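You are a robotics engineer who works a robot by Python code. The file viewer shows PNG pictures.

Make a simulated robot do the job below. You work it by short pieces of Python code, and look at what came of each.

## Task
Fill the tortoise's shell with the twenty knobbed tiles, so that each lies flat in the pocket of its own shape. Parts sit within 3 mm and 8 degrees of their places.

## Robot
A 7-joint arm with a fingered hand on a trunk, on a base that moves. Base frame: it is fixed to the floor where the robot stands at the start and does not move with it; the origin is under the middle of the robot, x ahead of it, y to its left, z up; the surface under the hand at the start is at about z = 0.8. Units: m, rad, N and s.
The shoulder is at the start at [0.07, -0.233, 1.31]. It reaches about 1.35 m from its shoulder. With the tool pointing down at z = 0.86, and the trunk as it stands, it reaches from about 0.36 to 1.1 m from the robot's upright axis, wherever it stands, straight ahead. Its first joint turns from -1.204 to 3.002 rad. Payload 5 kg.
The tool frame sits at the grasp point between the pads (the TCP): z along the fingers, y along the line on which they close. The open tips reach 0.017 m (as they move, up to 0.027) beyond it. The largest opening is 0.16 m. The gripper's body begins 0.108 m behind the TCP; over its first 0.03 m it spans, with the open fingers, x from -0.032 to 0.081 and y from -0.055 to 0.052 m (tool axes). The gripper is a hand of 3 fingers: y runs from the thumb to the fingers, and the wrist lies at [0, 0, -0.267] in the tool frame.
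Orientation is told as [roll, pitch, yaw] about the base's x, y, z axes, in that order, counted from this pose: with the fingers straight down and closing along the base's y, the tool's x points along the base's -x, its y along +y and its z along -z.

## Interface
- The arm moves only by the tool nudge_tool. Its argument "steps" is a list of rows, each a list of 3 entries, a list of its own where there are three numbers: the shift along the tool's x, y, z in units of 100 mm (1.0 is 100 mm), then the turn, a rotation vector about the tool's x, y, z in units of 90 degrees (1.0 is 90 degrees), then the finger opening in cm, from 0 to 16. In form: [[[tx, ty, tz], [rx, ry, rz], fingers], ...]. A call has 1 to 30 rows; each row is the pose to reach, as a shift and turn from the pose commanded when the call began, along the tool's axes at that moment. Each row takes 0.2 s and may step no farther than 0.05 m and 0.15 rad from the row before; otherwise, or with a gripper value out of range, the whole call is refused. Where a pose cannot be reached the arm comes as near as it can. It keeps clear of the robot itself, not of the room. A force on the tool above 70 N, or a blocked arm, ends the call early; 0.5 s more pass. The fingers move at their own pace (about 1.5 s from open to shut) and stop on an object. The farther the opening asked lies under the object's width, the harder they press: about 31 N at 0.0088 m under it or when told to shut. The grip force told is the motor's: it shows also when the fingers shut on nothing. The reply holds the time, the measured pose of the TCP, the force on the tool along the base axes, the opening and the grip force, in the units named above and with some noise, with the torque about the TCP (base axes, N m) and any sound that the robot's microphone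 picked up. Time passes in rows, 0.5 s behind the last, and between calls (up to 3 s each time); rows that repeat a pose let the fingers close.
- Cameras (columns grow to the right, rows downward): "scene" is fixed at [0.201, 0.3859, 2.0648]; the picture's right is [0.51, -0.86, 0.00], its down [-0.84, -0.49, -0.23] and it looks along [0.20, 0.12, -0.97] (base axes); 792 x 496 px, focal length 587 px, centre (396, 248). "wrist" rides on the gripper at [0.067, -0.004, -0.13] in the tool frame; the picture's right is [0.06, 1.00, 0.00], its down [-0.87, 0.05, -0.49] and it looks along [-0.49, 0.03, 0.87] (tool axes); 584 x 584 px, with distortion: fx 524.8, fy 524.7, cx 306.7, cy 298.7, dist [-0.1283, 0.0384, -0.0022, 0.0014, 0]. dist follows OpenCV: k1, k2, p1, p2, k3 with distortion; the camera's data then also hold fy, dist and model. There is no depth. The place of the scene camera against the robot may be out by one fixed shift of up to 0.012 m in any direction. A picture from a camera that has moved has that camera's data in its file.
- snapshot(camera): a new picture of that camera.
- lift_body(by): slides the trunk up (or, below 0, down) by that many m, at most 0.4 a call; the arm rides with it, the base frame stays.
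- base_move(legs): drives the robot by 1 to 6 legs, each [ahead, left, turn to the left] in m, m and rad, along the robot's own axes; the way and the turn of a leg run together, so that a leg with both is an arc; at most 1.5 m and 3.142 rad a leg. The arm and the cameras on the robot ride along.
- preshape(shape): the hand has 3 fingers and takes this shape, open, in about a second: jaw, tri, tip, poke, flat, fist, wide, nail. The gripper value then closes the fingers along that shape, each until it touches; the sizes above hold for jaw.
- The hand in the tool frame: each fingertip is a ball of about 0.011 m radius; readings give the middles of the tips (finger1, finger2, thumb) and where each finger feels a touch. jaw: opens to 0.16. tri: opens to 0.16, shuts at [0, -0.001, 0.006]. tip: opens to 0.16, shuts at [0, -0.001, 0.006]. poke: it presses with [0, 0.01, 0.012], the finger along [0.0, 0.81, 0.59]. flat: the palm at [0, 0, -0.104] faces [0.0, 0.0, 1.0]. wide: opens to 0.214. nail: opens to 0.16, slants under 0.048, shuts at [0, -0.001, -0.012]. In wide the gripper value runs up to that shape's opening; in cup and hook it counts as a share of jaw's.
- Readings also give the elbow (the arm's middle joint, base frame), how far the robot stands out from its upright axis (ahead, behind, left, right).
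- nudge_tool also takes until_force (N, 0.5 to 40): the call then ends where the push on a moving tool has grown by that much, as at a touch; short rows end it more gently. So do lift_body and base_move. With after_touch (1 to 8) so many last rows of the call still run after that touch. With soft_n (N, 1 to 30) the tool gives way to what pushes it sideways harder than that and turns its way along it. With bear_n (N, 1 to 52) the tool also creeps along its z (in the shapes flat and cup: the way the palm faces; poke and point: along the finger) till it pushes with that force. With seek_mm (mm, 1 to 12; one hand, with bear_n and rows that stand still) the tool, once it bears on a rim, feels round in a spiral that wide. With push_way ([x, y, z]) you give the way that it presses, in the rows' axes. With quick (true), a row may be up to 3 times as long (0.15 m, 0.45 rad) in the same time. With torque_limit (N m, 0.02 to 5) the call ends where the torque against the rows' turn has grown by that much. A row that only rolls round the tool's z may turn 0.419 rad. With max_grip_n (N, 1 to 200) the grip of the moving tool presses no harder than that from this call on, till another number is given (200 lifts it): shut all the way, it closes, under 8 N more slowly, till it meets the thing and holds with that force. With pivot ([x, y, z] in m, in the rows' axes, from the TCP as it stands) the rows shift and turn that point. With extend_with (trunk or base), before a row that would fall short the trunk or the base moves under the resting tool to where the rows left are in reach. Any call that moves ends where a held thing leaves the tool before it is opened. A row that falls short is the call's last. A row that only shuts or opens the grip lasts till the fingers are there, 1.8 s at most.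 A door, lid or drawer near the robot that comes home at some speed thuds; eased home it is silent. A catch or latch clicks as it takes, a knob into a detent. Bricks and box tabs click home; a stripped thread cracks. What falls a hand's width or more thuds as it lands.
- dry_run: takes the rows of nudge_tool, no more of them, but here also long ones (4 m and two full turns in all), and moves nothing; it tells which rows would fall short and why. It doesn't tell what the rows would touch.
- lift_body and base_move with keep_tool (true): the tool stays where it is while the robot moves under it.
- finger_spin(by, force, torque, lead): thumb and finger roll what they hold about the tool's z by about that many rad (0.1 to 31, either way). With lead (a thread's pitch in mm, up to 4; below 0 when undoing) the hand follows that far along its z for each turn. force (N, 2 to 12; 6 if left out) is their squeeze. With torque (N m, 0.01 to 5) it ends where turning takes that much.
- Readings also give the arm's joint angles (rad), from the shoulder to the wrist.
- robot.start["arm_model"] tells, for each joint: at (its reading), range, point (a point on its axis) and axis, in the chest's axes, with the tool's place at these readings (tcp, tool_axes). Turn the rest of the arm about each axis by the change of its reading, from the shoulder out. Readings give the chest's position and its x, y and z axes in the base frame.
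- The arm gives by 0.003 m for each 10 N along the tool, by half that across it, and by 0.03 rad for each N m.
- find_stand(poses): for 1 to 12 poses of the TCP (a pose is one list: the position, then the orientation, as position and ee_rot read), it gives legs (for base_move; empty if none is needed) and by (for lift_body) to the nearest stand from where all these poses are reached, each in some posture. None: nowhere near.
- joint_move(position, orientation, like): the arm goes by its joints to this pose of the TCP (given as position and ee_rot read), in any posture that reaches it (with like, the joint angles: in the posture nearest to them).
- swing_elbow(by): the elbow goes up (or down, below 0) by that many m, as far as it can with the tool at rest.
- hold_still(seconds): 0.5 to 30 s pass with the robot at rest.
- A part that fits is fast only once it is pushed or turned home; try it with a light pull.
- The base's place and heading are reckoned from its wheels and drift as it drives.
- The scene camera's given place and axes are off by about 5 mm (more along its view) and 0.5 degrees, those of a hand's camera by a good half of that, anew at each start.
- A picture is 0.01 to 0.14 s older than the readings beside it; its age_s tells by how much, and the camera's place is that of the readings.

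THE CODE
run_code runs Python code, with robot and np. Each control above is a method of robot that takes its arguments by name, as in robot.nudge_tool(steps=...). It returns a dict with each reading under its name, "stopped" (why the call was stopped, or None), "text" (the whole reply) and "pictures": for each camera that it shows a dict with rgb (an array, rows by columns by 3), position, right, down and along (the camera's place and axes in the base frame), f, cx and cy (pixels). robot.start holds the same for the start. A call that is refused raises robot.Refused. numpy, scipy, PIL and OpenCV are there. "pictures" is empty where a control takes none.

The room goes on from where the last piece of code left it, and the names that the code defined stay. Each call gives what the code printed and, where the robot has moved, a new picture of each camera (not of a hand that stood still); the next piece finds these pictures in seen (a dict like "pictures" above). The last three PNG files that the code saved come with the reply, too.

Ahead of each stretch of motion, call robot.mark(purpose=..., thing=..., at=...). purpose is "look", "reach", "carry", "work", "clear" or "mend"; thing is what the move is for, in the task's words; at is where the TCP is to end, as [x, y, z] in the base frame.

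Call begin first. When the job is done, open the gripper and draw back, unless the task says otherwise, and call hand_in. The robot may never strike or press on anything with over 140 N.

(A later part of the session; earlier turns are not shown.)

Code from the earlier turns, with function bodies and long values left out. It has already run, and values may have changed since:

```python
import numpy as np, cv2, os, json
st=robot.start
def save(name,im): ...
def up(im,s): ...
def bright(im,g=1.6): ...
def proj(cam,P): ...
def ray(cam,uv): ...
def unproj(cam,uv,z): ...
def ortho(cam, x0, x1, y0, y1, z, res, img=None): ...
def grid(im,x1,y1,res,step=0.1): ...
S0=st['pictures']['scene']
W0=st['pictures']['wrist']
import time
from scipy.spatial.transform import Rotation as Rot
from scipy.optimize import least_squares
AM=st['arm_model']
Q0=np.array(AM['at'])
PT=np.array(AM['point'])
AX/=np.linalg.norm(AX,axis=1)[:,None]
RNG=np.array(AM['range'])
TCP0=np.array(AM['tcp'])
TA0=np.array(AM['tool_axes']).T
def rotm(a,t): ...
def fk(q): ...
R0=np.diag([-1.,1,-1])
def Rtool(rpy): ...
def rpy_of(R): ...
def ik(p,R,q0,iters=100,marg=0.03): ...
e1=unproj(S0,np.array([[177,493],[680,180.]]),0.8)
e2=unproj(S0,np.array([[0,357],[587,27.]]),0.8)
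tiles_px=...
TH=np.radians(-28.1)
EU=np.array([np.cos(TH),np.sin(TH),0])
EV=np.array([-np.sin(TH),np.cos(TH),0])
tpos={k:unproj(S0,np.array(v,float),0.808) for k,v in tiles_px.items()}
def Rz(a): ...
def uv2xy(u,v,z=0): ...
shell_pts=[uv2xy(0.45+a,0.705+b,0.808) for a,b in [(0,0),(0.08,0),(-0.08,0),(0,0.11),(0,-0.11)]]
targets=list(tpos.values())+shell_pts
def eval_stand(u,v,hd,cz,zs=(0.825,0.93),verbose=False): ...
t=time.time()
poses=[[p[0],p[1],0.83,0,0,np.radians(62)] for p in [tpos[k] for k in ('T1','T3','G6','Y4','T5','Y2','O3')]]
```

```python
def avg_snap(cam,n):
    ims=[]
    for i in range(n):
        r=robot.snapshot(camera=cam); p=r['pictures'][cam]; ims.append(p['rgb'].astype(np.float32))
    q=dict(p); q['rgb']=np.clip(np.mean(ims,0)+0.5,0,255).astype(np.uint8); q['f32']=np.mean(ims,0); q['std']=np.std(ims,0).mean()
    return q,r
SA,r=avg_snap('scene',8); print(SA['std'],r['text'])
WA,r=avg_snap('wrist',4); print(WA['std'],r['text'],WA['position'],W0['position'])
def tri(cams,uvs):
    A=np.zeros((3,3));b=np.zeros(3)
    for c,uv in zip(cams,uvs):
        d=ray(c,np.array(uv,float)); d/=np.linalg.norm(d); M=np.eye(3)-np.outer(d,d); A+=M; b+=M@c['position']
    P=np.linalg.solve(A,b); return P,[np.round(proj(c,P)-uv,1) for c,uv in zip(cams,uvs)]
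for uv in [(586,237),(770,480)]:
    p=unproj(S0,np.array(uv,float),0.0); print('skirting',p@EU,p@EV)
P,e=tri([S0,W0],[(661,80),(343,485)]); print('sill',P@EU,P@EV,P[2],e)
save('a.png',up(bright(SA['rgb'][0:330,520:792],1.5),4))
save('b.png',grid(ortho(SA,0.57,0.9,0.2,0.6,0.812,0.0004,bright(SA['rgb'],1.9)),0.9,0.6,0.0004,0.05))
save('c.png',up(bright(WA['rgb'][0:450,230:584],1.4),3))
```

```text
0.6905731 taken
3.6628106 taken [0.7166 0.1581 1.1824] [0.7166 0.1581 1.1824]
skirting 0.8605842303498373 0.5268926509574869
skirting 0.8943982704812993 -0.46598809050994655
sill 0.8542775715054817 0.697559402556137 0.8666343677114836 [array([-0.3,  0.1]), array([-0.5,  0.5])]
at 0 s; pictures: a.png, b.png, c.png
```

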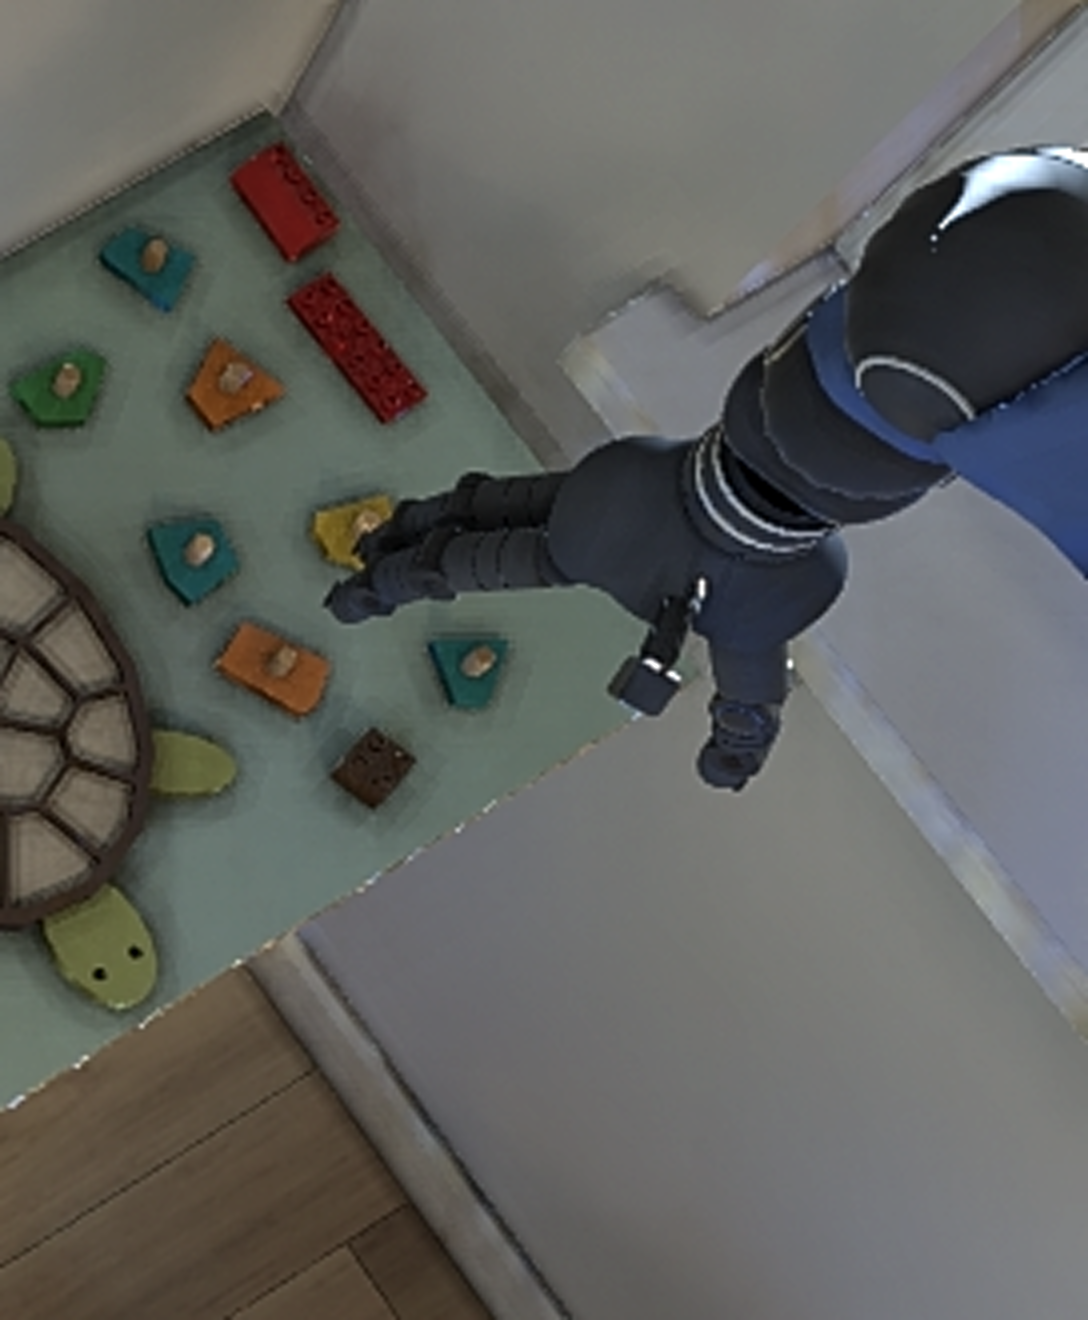

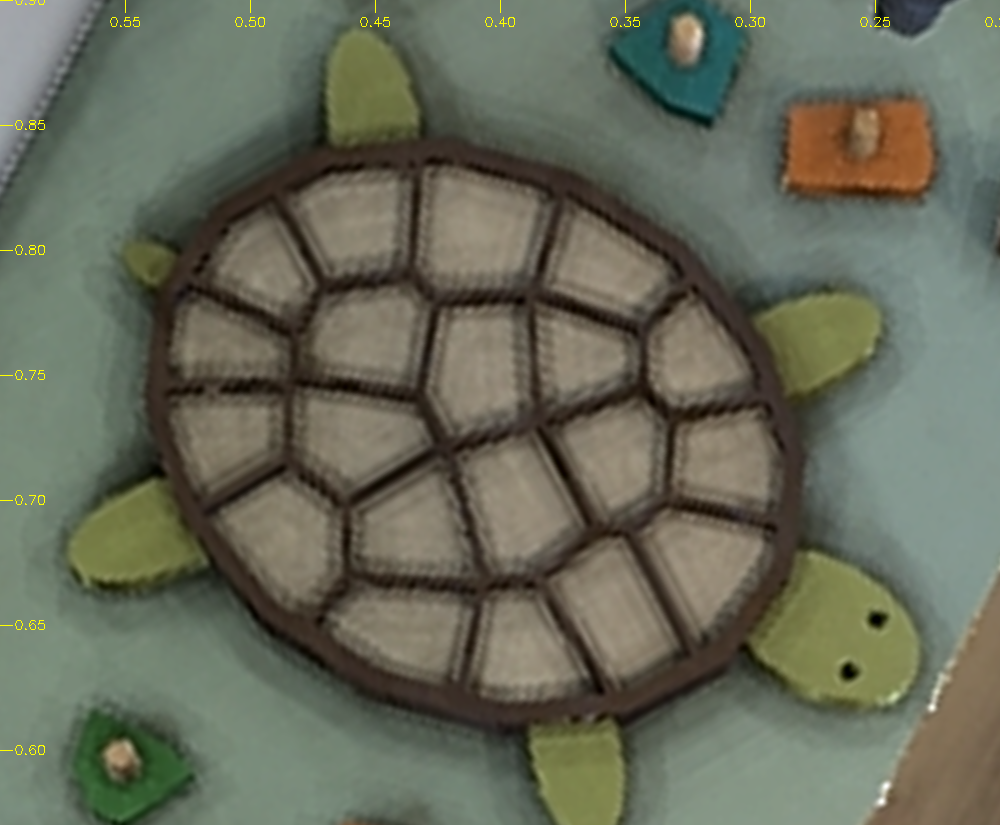

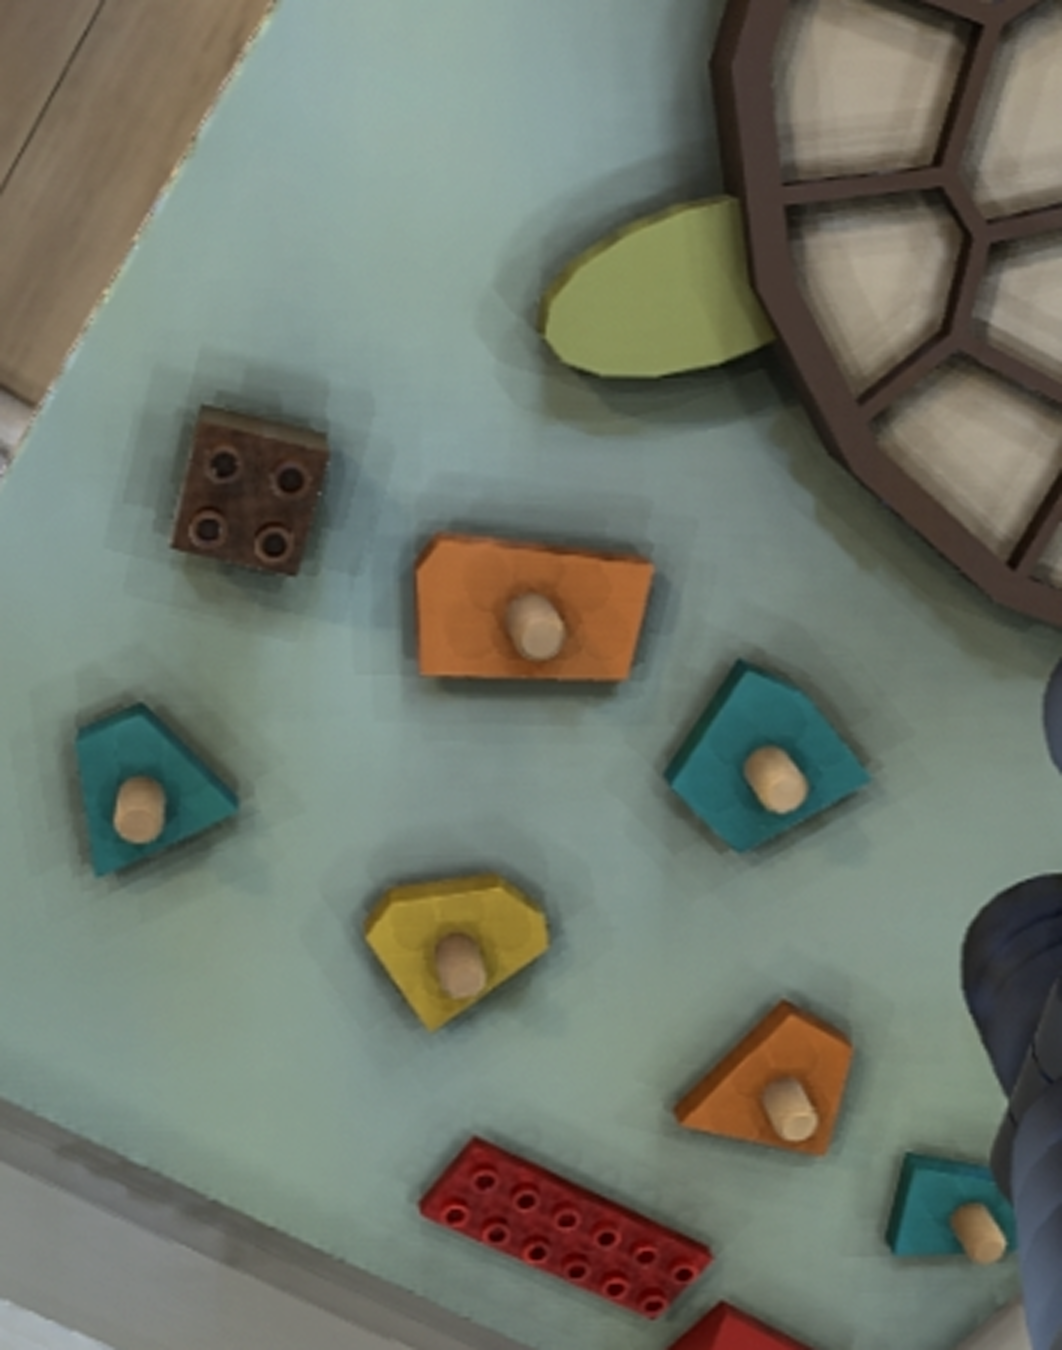

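```python
import pickle
LOG=[]   # all pictures with readings
class St: pass
S=St(); S.r=st; S.pc=np.array(st['position'],float); S.Rc=Rtool(st['ee_rot']); S.w=16.0
def meas(r=None):
    r=r or S.r
    return np.array(r['position'],float),Rtool(r['ee_rot'])
def Ryaw(y): return Rz(y)@R0
def yaw_of(R): return rpy_of(R)[2]
def rows_from(poses,p0,Rr):
    rows=[]
    for p,R,w in poses:
        d=Rr.T@(p-p0)/0.1; rv=Rot.from_matrix(Rr.T@R).as_rotvec()/(np.pi/2)
        rows.append([[round(float(x),5) for x in d],[round(float(x),5) for x in rv],round(float(w),3)])
    return rows
def brief(r):
    p,R=meas(r)
    print('t %.1f'%r['clock'],'pos',p,'(u %.4f v %.4f)'%(p@EU,p@EV),'rot',r['ee_rot'],'F',r['wrist_force'],'w',r['width'],'gf',r['grasp_force'],'stop',r['stopped'])
    print('   q',r['joint angles'],'elbow u,v,z',np.round([np.array(r['elbow'])@EU,np.array(r['elbow'])@EV,r['elbow'][2]],2),'chest z',r['chest position'][2],'cmd-meas mm',((S.pc-p)*1000).round(1))
def send(poses,dry=False,**kw):
    rows=rows_from(poses,S.pc,S.Rc)
    if dry: return robot.dry_run(steps=rows)
    r=robot.nudge_tool(steps=rows,**kw); S.r=r
    if r['stopped']: S.pc,S.Rc=meas(r)
    else: S.pc,S.Rc=poses[-1][0].copy(),poses[-1][1].copy()
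    S.w=poses[-1][2]
    return r
def bez(ctrl,s):
    c=np.array(ctrl,float); s=np.asarray(s)[:,None,None]; c=np.broadcast_to(c,(len(s),)+c.shape)
    while c.shape[1]>1: c=c[:,:-1]*(1-s)+c[:,1:]*s
    return c[:,0]
def sstep(s,a=0,b=1):
    t=np.clip((s-a)/(b-a),0,1); return t*t*(3-2*t)
def timeparam(P,Rs,Ws,vmax=0.044,wmax=0.138,acc=0.34,nmax=30):
    dp=np.linalg.norm(np.diff(P,axis=0),axis=1)/vmax
    dr=(Rot.from_matrix(Rs[1:])*Rot.from_matrix(Rs[:-1]).inv()).magnitude()/wmax
    c=np.r_[0,np.cumsum(np.maximum(np.maximum(dp,dr),1e-9))]; L=c[-1]
    for n in range(1,200):
        k=np.arange(1,n+1); v=np.minimum(1,np.minimum(acc*k,acc*(n+1-k)*0.8))
        if v.sum()>=L: break
    v*=L/v.sum(); idx=np.interp(np.cumsum(v),c,np.arange(len(c)))
    out=[]
    for x in idx:
        i=min(int(x),len(c)-2); f=x-i
        R=(Rot.from_rotvec(f*(Rot.from_matrix(Rs[i+1])*Rot.from_matrix(Rs[i]).inv()).as_rotvec())).as_matrix()@Rs[i]
        out.append((P[i]*(1-f)+P[i+1]*f,R,Ws[i]*(1-f)+Ws[i+1]*f))
    return out
def simple_path(p1,yaw1,w1=None,ctrl=()):
    s=np.linspace(0,1,200); P=bez([S.pc,*ctrl,p1],s); y0=yaw_of(S.Rc)
    Rs=np.array([Ryaw(y0+(yaw1-y0)*t) for t in s]); W=np.full(len(s),S.w if w1 is None else w1)
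    return timeparam(P,Rs,W)
HD=np.radians(61.9)
look=uv2xy(0.45,0.62,0.95)
ps=simple_path(look,HD); print(len(ps)); print(send(ps,dry=True)['text'])
robot.mark(purpose='reach',thing='knobbed tile left of the tortoise, passing over the shell',at=[float(x) for x in look])
r=send(ps); brief(r); print(r['text']); print(r['pictures'].keys())
```

```text
11
every row is in reach
fingertips at the last pose, as now bent (base frame): [[0.6, 0.366, 0.944], [0.615, 0.392, 0.944], [0.768, 0.293, 0.947]]
t 3.3 pos [0.6864 0.335  0.9506] (u 0.4477 v 0.6188) rot [0.003, 0.0, 1.077] F [-0.6, 0.3, 0.0] w 0.1601 gf 0.1 stop None
   q [1.895, -0.255, -1.995, 1.405, -1.115, 0.391, 0.602] elbow u,v,z [0.54 0.22 1.46] chest z 1.3091 cmd-meas mm [ 2.6 -0.  -0.6]
clock: 3.3
position: [0.6864, 0.335, 0.9506]
ee_rot: [0.003, 0.0, 1.077]
wrist_force: [-0.6, 0.3, 0.0]
moment: [0.0, 0.01, -0.01]
width: 0.1601
grasp_force: 0.1
shape: jaw
fingertips: [[0.0153, 0.0898, 0.0064], [-0.0146, 0.0896, 0.0064], [0.0, -0.0918, 0.0053]]
joint angles: [1.895, -0.255, -1.995, 1.405, -1.115, 0.391, 0.602]
elbow: [0.5809, -0.0613, 1.4648]
joints allow a turn about the tool's z of: [2.443, -2.094]
trunk travel left (down, up): [-0.7, 0.24]
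robot x, y, heading: [0.0, 0.004, 0.001]
stands out: [0.785, 0.28, 0.408, 0.317]
chest position: [0.0062, 0.0008, 1.3091]
chest axes: [[1.0, 0.0001, -0.0048], [-0.0001, 1.0, -0.0001], [0.0048, 0.0001, 1.0]]
dict_keys([])
at 3 s; pictures: scene, wrist
```

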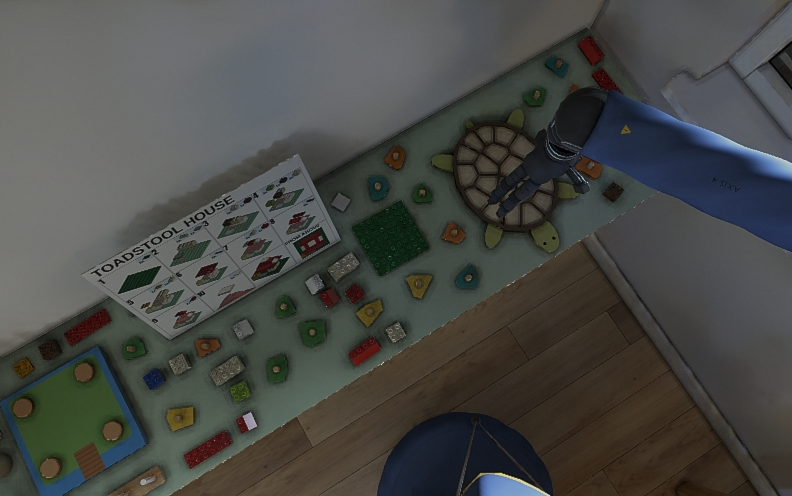

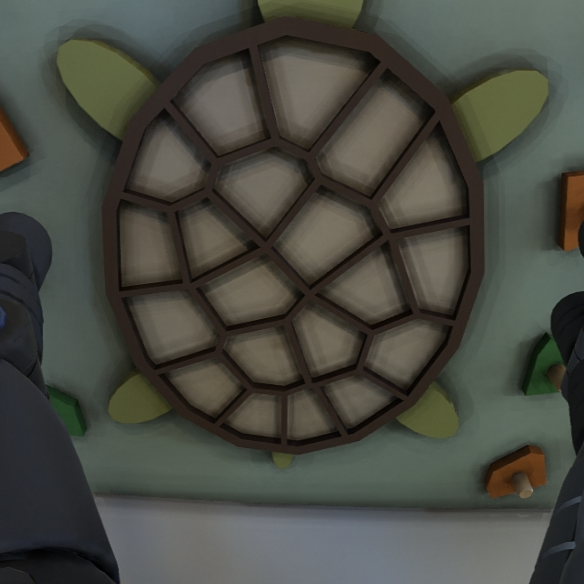

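```python
def snap(tag,n=4,cam='wrist'):
    c,r=avg_snap(cam,n); c['tag']=tag; c['r']={k:v for k,v in S.r.items() if k!='pictures'}; c['cam']=cam; c.pop('f32')
    LOG.append(c); return c
WB=snap('shell0',6); print(WB['position'],WB['right'],WB['down'],WB['along'])
p,R=meas(); print('cam in tool',R.T@(WB['position']-p),R.T@WB['right'],R.T@WB['down'],R.T@WB['along'])
p,R=meas(st); print('cam in tool',R.T@(W0['position']-p),R.T@W0['right'],R.T@W0['down'],R.T@W0['along'])
SB=snap('scene1',6,'scene')
robot.mark(purpose='reach',thing='knobbed tiles: face the table so that all are in reach',at=[float(x) for x in look])
r=robot.base_move(legs=[[0.012,0.096,1.065]],keep_tool=True); S.r=r; brief(r); print(r['text'])
```

```text
[0.6585 0.2759 1.0798] [-0.9087  0.4174  0.0042] [0.3655 0.7908 0.491 ] [ 0.2016  0.4477 -0.8712]
cam in tool [ 0.06526373 -0.00305707 -0.12920975] [ 0.06316112  0.99799064 -0.00120604] [-0.86956772  0.05445259 -0.49083885] [-0.48977047  0.03206673  0.87130012]
cam in tool [ 0.06823037 -0.00456967 -0.13033647] [6.30003685e-02 9.97999838e-01 6.61000192e-04] [-0.86870807  0.05509234 -0.49231411] [-0.49137065  0.03052958  0.87044003]
t 12.2 pos [0.6837 0.3477 0.9513] (u 0.4393 v 0.6287) rot [-0.003, 0.001, 1.103] F [-0.2, 1.0, -0.5] w 0.1601 gf 0.0 stop None
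   q [2.208, 1.271, -2.332, 2.122, -1.36, 0.068, 0.771] elbow u,v,z [0.69 0.3  1.4 ] chest z 1.3102 cmd-meas mm [  5.3 -12.7  -1.3]
clock: 12.2
position: [0.6837, 0.3477, 0.9513]
ee_rot: [-0.003, 0.001, 1.103]
wrist_force: [-0.2, 1.0, -0.5]
moment: [-0.01, -0.03, 0.03]
width: 0.1601
grasp_force: 0.0
shape: jaw
fingertips: [[0.0153, 0.0898, 0.0064], [-0.0146, 0.0896, 0.0064], [0.0, -0.0918, 0.0053]]
joint angles: [2.208, 1.271, -2.332, 2.122, -1.36, 0.068, 0.771]
elbow: [0.7501, -0.0598, 1.405]
trunk travel left (down, up): [-0.701, 0.239]
robot x, y, heading: [-0.035, 0.082, 1.082]
stands out: [0.636, 0.28, 0.28, 0.864]
chest position: [-0.0278, 0.0829, 1.3102]
chest axes: [[0.4695, 0.8829, -0.0027], [-0.8829, 0.4695, 0.0059], [0.0065, -0.0003, 1.0]]
at 12 s; pictures: scene, wrist
```

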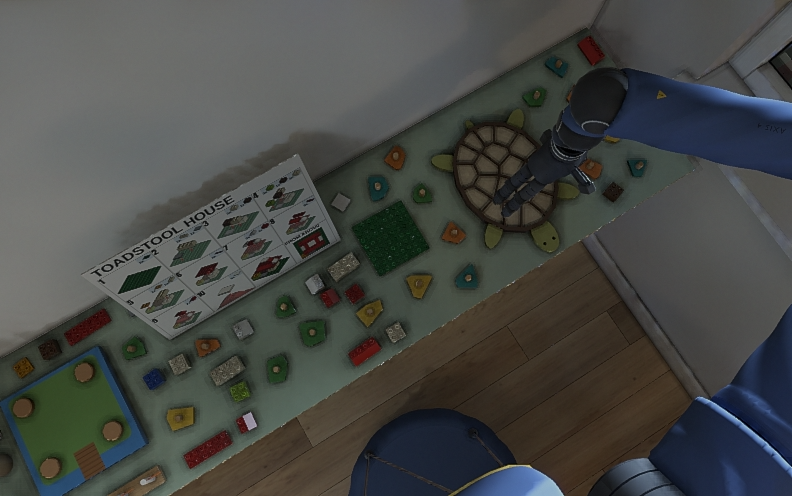

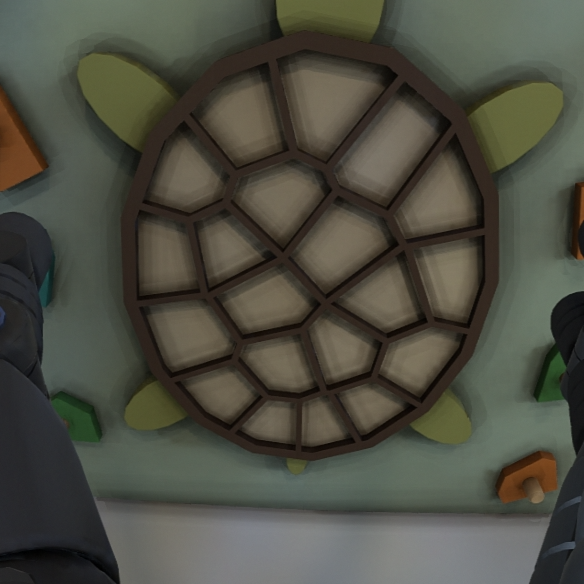

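```python
WC=snap('shell1',8); SC=snap('scene2',6,'scene')
p,R=meas(); print('cam in tool',R.T@(WC['position']-p),R.T@WC['right'],R.T@WC['down'],R.T@WC['along'])
print(WC['position'],seen['wrist']['position'])
def gam(im,g=1.8): return bright(im,g)
save('a.png',grid(ortho(WB,0.57,0.9,0.2,0.6,0.812,0.0004,gam(WB['rgb'])),0.9,0.6,0.0004,0.05))
save('b.png',grid(ortho(WC,0.57,0.9,0.2,0.6,0.812,0.0004,gam(WC['rgb'])),0.9,0.6,0.0004,0.05))
save('c.png',up(gam(WC['rgb'][20:480,100:520],2.2),3))
```

```text
cam in tool [ 0.06782449 -0.00366519 -0.12932183] [0.06231929 0.99802851 0.00126825] [-0.86924774  0.0548618  -0.49123629] [-0.49041796  0.02955422  0.87102527]
[0.6561 0.2858 1.0807] [0.6561 0.2858 1.0807]
at 12 s; pictures: a.png, b.png, c.png
```

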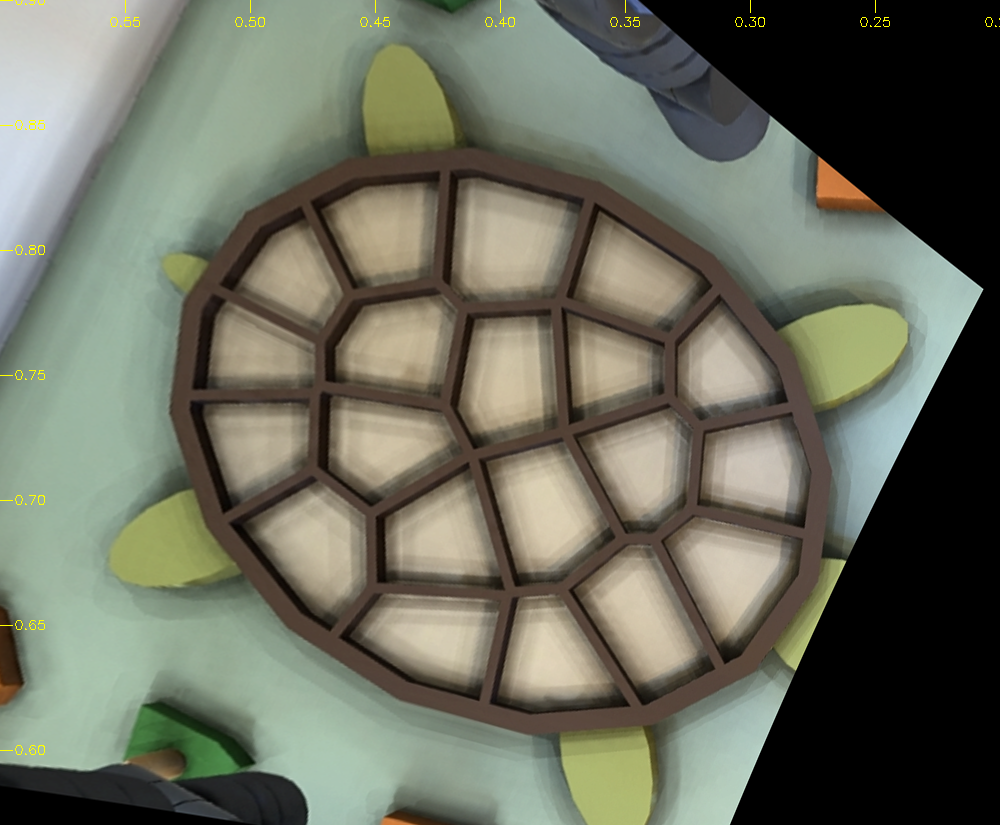

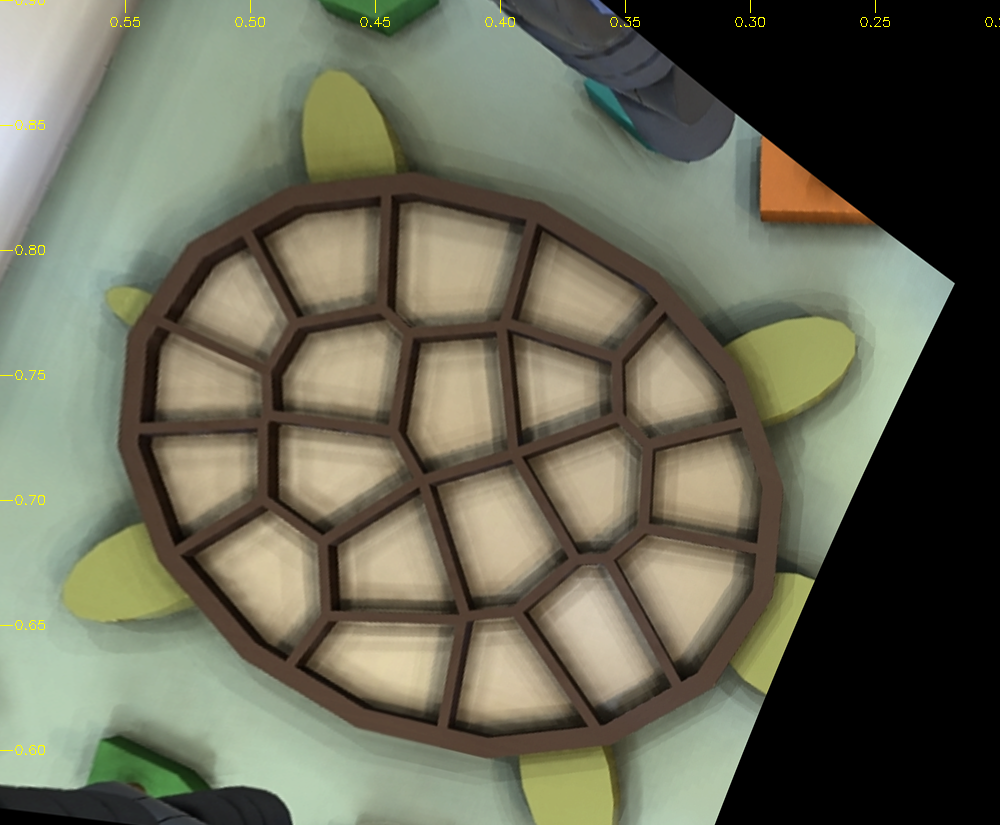

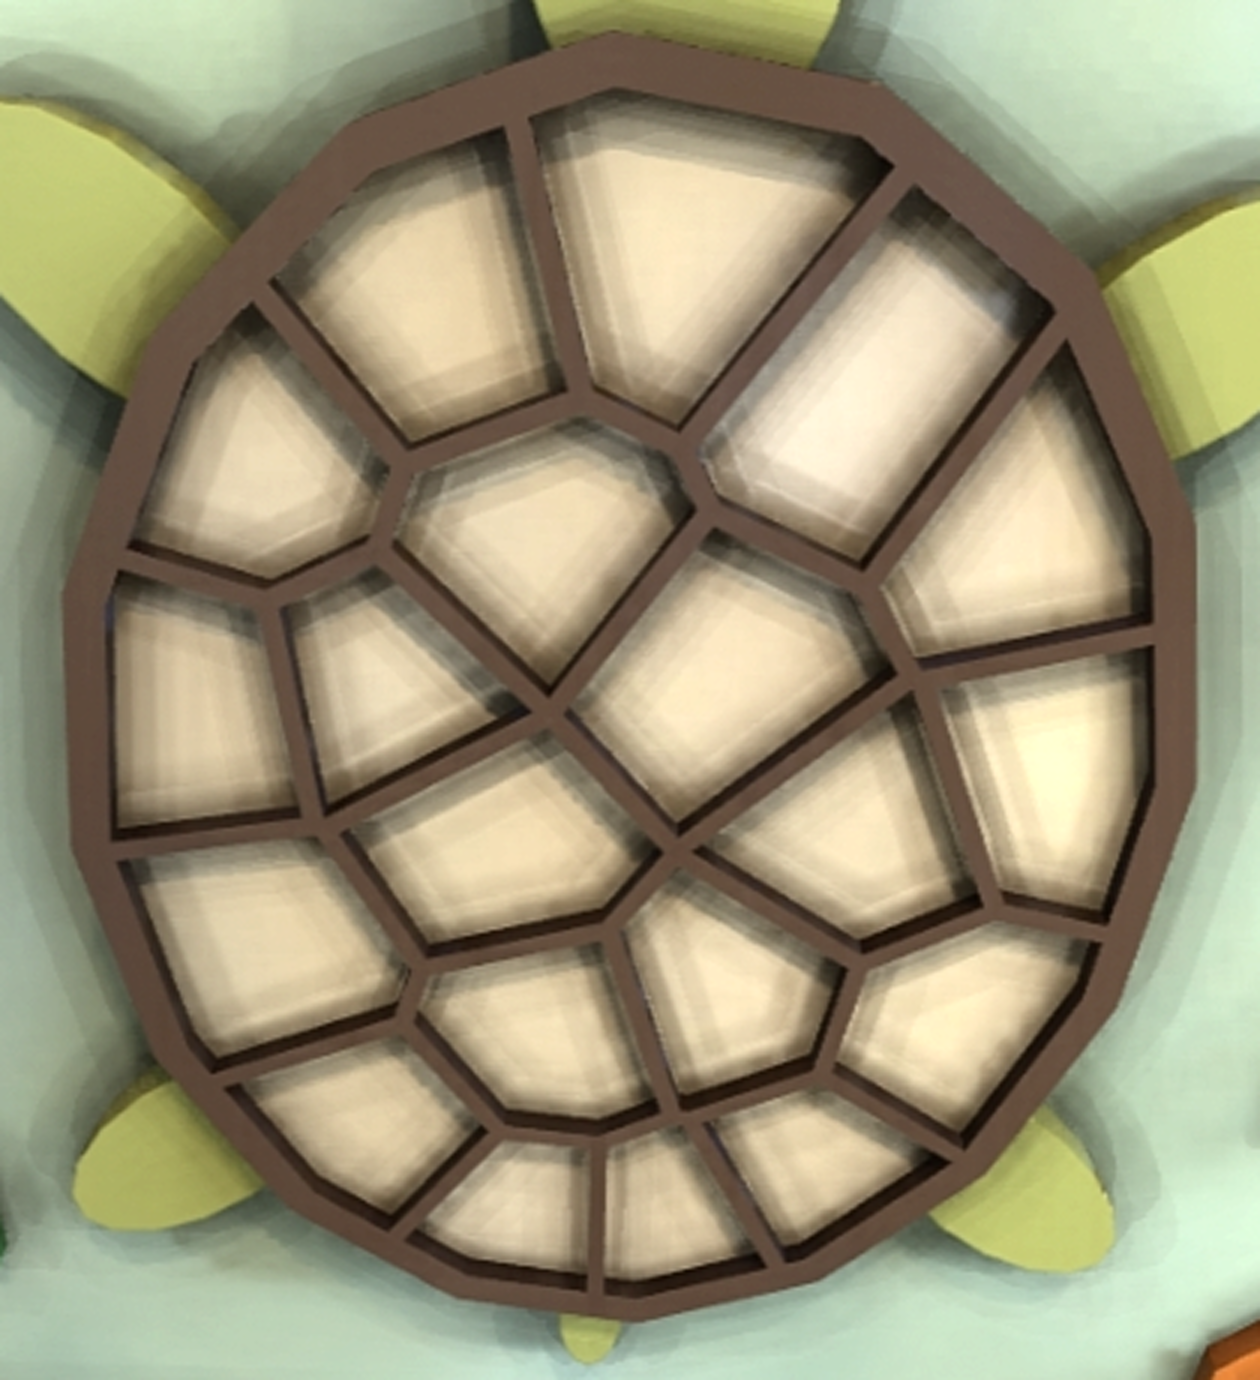

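```python
from scipy.ndimage import map_coordinates, gaussian_filter1d
clicks=[[(270,282),(358,183),(505,127),(566,391),(411,443)],
[(528,119),(616,87),(863,136),(893,164),(681,429),(591,389)],
[(914,185),(1056,311),(862,568),(717,497),(700,458)],
[(1068,338),(1151,540),(1151,621),(918,669),(880,584)],
[(940,686),(1153,644),(1153,783),(1108,923),(1000,901)],
[(990,920),(1102,941),(1088,989),(961,1149),(833,1073),(864,970)],
[(823,1088),(951,1163),(800,1257),(785,1262),(703,1122)],
[(684,1126),(767,1266),(638,1295),(604,1293),(605,1148)],
[(589,1148),(587,1291),(470,1272),(406,1240),(501,1138)],
[(404,1035),(486,1130),(390,1230),(314,1190),(225,1087)],
[(118,862),(320,837),(410,968),(396,1016),(214,1072),(190,1044)],
[(118,570),(262,604),(301,818),(110,840),(106,612)],
[(252,301),(390,461),(372,537),(269,582),(127,548),(194,361)],
[(412,468),(579,416),(673,458),(695,511),(550,695),(393,544)],
[(711,526),(859,596),(899,676),(679,835),(566,711)],
[(913,694),(983,904),(858,953),(693,851)],
[(678,866),(846,967),(816,1067),(678,1107),(622,930)],
[(603,943),(660,1111),(596,1134),(504,1123),(413,1021),(425,975)],
[(549,728),(662,851),(608,921),(425,957),(339,833)],
[(379,562),(533,710),(324,816),(281,606)]]
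rim_click=[(613,30),(880,85),(1092,272),(1194,515),(1195,785),(1118,1008),(983,1173),(820,1280),(640,1322),(460,1296),(298,1210),(160,1062),(73,853),(63,603),(145,345),(345,128)]
def area(P): return 0.5*np.sum(P[:,0]*np.roll(P[:,1],-1)-P[:,1]*np.roll(P[:,0],-1))
def ccw(P): return P if area(P)>0 else P[::-1].copy()
def centroid(P):
    Q=np.roll(P,-1,0); c=P[:,0]*Q[:,1]-P[:,1]*Q[:,0]; return ((P+Q)*c[:,None]).sum(0)/(3*c.sum())
ZT=0.812
def c2w(cl): return ccw(unproj(WC,(np.array(cl,float)+0.5)/3-0.5+[100,20],ZT)[:,:2])
PK=[c2w(c) for c in clicks]; RIM=c2w(rim_click)
def P3(P,z): 
    P=np.asarray(P); return np.concatenate([P,np.full(P.shape[:-1]+(1,),z)],-1)
def sample(im,uv):
    return np.stack([map_coordinates(im[...,c],[uv[...,1],uv[...,0]],order=1,mode='nearest') for c in range(im.shape[2])],-1)
def draw(im,cam,polys,z,s,off=(0,0),col=(0,255,0),closed=True):
    for P in polys:
        Q=np.concatenate([np.linspace(P[i],P[(i+1)%len(P)],6,endpoint=False) for i in range(len(P))])
        uv=(proj(cam,P3(Q,z) if Q.shape[1]==2 else Q)-off+0.5)*s-0.5
        if np.abs(uv).max()<2e4: cv2.polylines(im,[np.round(uv*16).astype(np.int32)],closed,col,1,cv2.LINE_AA,4)
    return im
im=WC['rgb'].astype(np.float32)
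# profiles across a few edges
for k,e in [(1,0),(1,1),(1,2),(1,3),(1,4),(1,5),(17,0),(17,1),(17,2),(17,3)]:
    P=PK[k]; a,b=P[e],P[(e+1)%len(P)]; t=np.linspace(.25,.75,12)[:,None]; X=a*(1-t)+b*t
    d=(b-a)/np.linalg.norm(b-a); n=np.array([-d[1],d[0]])
    uv=proj(WC,P3(X,ZT)); tu=proj(WC,P3(X+d*1e-4,ZT))-uv; tu/=np.linalg.norm(tu,axis=1)[:,None]; nu=np.stack([-tu[:,1],tu[:,0]],1)
    nu*=np.sign(((proj(WC,P3(X+n*1e-4,ZT))-uv)*nu).sum(1))[:,None]
    pr=sample(im,uv[:,None]+nu[:,None]*np.arange(-4,7)[None,:,None]).mean(0)
    print(k,e,pr.mean(1).round(0), pr[1].round(0))
for k,P in enumerate(PK): print(k,centroid(P).round(4),'area %.0f'%(area(P)*1e6),(np.linalg.norm(np.roll(P,-1,0)-P,axis=1)*1000).round(1))
```

```text
1 0 [38. 39. 38. 33. 26. 29. 42. 45. 46. 49. 52.] [47. 37. 31.]
1 1 [39. 40. 40. 35. 22. 23. 43. 53. 53. 54. 57.] [48. 38. 33.]
1 2 [40. 40. 40. 40. 33. 15.  8.  9. 11. 11. 12.] [48. 38. 33.]
1 3 [38. 38. 38. 38. 33. 26. 29. 33. 36. 41. 45.] [47. 37. 30.]
1 4 [39. 39. 39. 35. 26. 25. 26. 28. 32. 35. 37.] [48. 38. 31.]
1 5 [37. 38. 38. 38. 37. 50. 61. 57. 56. 59. 64.] [47. 37. 30.]
17 0 [36. 36. 35. 35. 37. 43. 45. 43. 45. 50. 53.] [45. 35. 27.]
17 1 [35. 35. 36. 33. 26. 22. 20. 22. 40. 54. 56.] [44. 34. 27.]
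17 2 [37. 37. 38. 33. 18. 16. 16. 14. 14. 30. 50.] [46. 36. 29.]
17 3 [36. 37. 38. 31. 15. 12. 12. 10. 15. 36. 47.] [46. 36. 29.]
0 [0.705 0.317] area 1553 [28.4 43.6 25.5 22.2 35.4]
1 [0.6627 0.3252] area 1943 [16.9 55.   6.6 40.1 14.8 44.5]
2 [0.6427 0.3612] area 1960 [ 7.7 29.4 54.6 32.3 56.7]
3 [0.6261 0.3973] area 1727 [18.6 43.6 15.7 40.6 52.9]
4 [0.6339 0.4464] area 1832 [23.6 32.4 29.4 40.1 50. ]
5 [0.6688 0.4945] area 2039 [27.1 37.1 48.6 12.  24.5 27.6]
6 [0.7099 0.5199] area 1508 [47.   3.8 43.1 37.2 27.4]
7 [0.7467 0.5216] area 1343 [45.1  8.1 31.7 47.2 18.5]
8 [0.7784 0.5072] area 1369 [39.  17.6 28.1 44.5 19.6]
9 [0.7982 0.4701] area 1780 [33.9 20.4 38.5 30.6 43. ]
10 [0.7952 0.4206] area 2336 [ 8.6 43.8 12.8 34.8 42.1 46. ]
11 [0.7817 0.3686] area 1702 [48.8 39.5 44.6 26.8  8.8]
12 [0.746  0.3312] area 1426 [37.1 26.3 21.2 14.4 35.1 14.8]
13 [0.7056 0.363 ] area 1635 [40.3 44.2 10.3 17.8 30.6 14.5]
14 [0.6856 0.4016] area 2081 [34.3 52.7 17.9 30.1 44.6]
15 [0.6744 0.4439] area 1742 [41.9 27.2 49.7 52.7]
16 [0.7111 0.4677] area 1755 [47.4 31.4 26.3 42.5 18.7]
17 [0.7519 0.4639] area 1796 [12.2 33.  20.4 15.5 45.5 37.8]
18 [0.7397 0.4188] area 1962 [32.9 38.7 19.5 34.4 47.7]
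19 [0.7448 0.3777] area 1337 [43.8 47.4 39.7 20.4]
at 12 s; pictures: none, as the robot has not moved
```

```python
def edge_geom(cam,A,B,n2,step_px=4.0,trim_px=3.0):
    """A,B 3D ends; n2 3D side direction. returns t, uv, unit image normals pointing to n2's side"""
    L=np.linalg.norm(proj(cam,A)-proj(cam,B))
    if not np.isfinite(L) or L<2*trim_px+1 or L>3000: return None
    m=max(2,int((L-2*trim_px)/step_px)+1); t=np.linspace(trim_px/L,1-trim_px/L,m)
    X=A+(B-A)*t[:,None]; uv=proj(cam,X); d=(B-A)/np.linalg.norm(B-A)
    tu=proj(cam,X+d*1e-4)-uv; tu/=np.linalg.norm(tu,axis=1)[:,None]; nu=np.stack([-tu[:,1],tu[:,0]],1)
    nu*=np.sign(((proj(cam,X+n2*1e-4)-uv)*nu).sum(1))[:,None]
    return t,X,uv,nu,tu
def profiles(im,uv,nu,tu,offs,wid=(-1.3,0,1.3)):
    return np.mean([sample(im,uv[:,None]+nu[:,None]*offs[None,:,None]+tu[:,None]*w) for w in wid],0)
def inview(cam,X,uv,m=6):
    H,W=cam['rgb'].shape[:2]; d=X-cam['position']; z=d@cam['along']
    rr=np.hypot(d@cam['right'],d@cam['down'])/np.maximum(z,1e-6)
    return (uv[:,0]>m)&(uv[:,1]>m)&(uv[:,0]<W-m)&(uv[:,1]<H-m)&(z>0.02)&(rr<1.1)
def brownness(c):
    s=c.sum(-1)+1e-6; r=c[...,0]/s; g=c[...,1]/s
    return (abs(r-0.41)<0.045)&(abs(g-0.322)<0.025)
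def wall_obs(cam,polys,z,rng=3.0,mask=None,inward=1,step=4.0):
    """edges of the brown wall top. returns rows (poly,edge,t,u,v,nu,nv,w)"""
    im=cam['rgb'].astype(np.float32); out=[]; ds=0.25; offs=np.arange(-rng-3,rng+3.01,ds)
    for k,P in polys.items():
        for e in range(len(P)):
            a,b=P[e],P[(e+1)%len(P)]; d=(b-a)/np.linalg.norm(b-a); n=np.array([-d[1],d[0],0])*inward
            g=edge_geom(cam,np.r_[a,z],np.r_[b,z],n,step)
            if g is None: continue
            t,X,uv,nu,tu=g; ok=inview(cam,X,uv)
            if mask is not None:
                ii=np.clip(np.round(uv).astype(int),0,583); ok&=~mask[ii[:,1],ii[:,0]]
            if not ok.any(): continue
            t,uv,nu,tu=t[ok],uv[ok],nu[ok],tu[ok]
            pr=profiles(im,uv,nu,tu,offs); L=pr.mean(-1)
            G=np.abs(gaussian_filter1d(L,2.0,axis=1,order=1))/ds
            for i in range(len(t)):
                gi=G[i]; c=np.where((gi[1:-1]>gi[:-2])&(gi[1:-1]>=gi[2:])&(np.abs(offs[1:-1])<=rng))[0]+1
                for j in c:   # first clear edge coming from the wall top
                    c0=pr[i,max(0,j-12):j-6].mean(0); l0=c0.mean()
                    if gi[j]>0.09*l0 and gi[j]>2.5 and brownness(c0) and np.ptp(L[i,max(0,j-12):j-6])<0.12*l0+1 and l0>0.65*cam.get('wl',38) and l0<1.5*cam.get('wl',38):
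                        o=offs[j]+ds*0.5*(gi[j-1]-gi[j+1])/(gi[j-1]-2*gi[j]+gi[j+1])
                        out.append((k,e,t[i],*(uv[i]+nu[i]*o),*nu[i],min(1,gi[j]/l0/0.25))); break
    return np.array(out).reshape(-1,8)
def lines_to_poly(Ls):
    V=[]
    for i in range(len(Ls)):
        (n1,d1),(n2,d2)=Ls[i-1],Ls[i]; V.append(np.linalg.solve(np.array([n1,n2]),[d1,d2]))
    return np.array(V)
def poly_lines(P):
    d=np.roll(P,-1,0)-P; d/=np.linalg.norm(d,axis=1)[:,None]; n=np.stack([d[:,1],-d[:,0]],1); return [(n[i],n[i]@P[i]) for i in range(len(P))]
def inset(P,c):
    Ls=[(n,d-c) for n,d in poly_lines(P)]
    while True:
        V=lines_to_poly(Ls); e=np.roll(V,-1,0)-V
        s=np.array([e[i]@np.array([-Ls[i][0][1],Ls[i][0][0]]) for i in range(len(Ls))])
        if s.min()>2e-4: return V
        Ls.pop(int(s.argmin()))
def refit_poly(P,pts_by_edge,prior=0.3):
    def res(x):
        Q=x.reshape(-1,2); r=[prior*(Q-P).ravel()*1000]
        for e,(pts,w) in pts_by_edge.items():
            a,b=Q[e],Q[(e+1)%len(Q)]; d=(b-a)/np.linalg.norm(b-a); r.append(w*((pts-a)@np.array([d[1],-d[0]]))*1000)
        return np.concatenate(r)
    s=least_squares(res,P.ravel(),loss='soft_l1',f_scale=0.2,x_scale=1e-3); return s.x.reshape(-1,2),s.fun[P.size:]
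for it in range(2):
    ob=wall_obs(WC,dict(enumerate(PK)),ZT,2.0,step=2.5); allr=[]
    for k in range(20):
        o=ob[ob[:,0]==k]; pe={int(e):(unproj(WC,o[o[:,1]==e][:,3:5],ZT)[:,:2],o[o[:,1]==e][:,7]) for e in np.unique(o[:,1])}
        PK[k],rr=refit_poly(PK[k],pe); allr.append(rr)
    print(len(ob),np.median(np.abs(np.concatenate(allr))))
v=up(gam(WC['rgb'][20:480,100:520],2.2),3); draw(v,WC,PK,ZT,3,(100,20))
for o in ob: cv2.circle(v,tuple(np.round((o[3:5]-[100,20]+.5)*3-.5).astype(int)),1,(255,0,0),-1)
for k,P in enumerate(PK): cv2.putText(v,str(k),tuple(((proj(WC,P3(centroid(P),ZT))-[100,20])*3).astype(int)),0,1,(0,0,255),2)
save('a.png',v)
for k,(u_,v_) in tiles_px.items(): print(k,SA['rgb'][v_-1:v_+2,u_-8:u_-5].mean((0,1)).round(),SA['rgb'][v_-1:v_+2,u_-20:u_-17].mean((0,1)).round())
```

```text
1802 0.03530259548101511
1859 0.0331614409649346
T1 [15. 37. 37.] [55. 63. 55.]
G1 [27. 51. 27.] [60. 67. 60.]
O1 [75. 42. 18.] [62. 69. 62.]
T2 [19. 44. 42.] [55. 61. 54.]
Y1 [77. 64. 23.] [62. 70. 65.]
O2 [77. 46. 23.] [57. 64. 60.]
T3 [14. 33. 32.] [64. 73. 66.]
O3 [70. 41. 18.] [52. 59. 52.]
T4 [18. 41. 40.] [54. 61. 53.]
G2 [30. 51. 28.] [63. 72. 64.]
O4 [73. 44. 22.] [63. 71. 63.]
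T5 [22. 50. 48.] [66. 75. 67.]
Y2 [81. 71. 30.] [66. 77. 72.]
Y3 [84. 71. 26.] [65. 75. 66.]
G3 [31. 49. 28.] [68. 78. 69.]
G4 [27. 48. 24.] [62. 70. 60.]
G5 [31. 54. 29.] [65. 74. 64.]
O5 [72. 44. 22.] [62. 71. 63.]
G6 [64. 64. 45.] [62. 68. 57.]
Y4 [93. 78. 31.] [76. 87. 76.]
at 12 s; pictures: a.png
```

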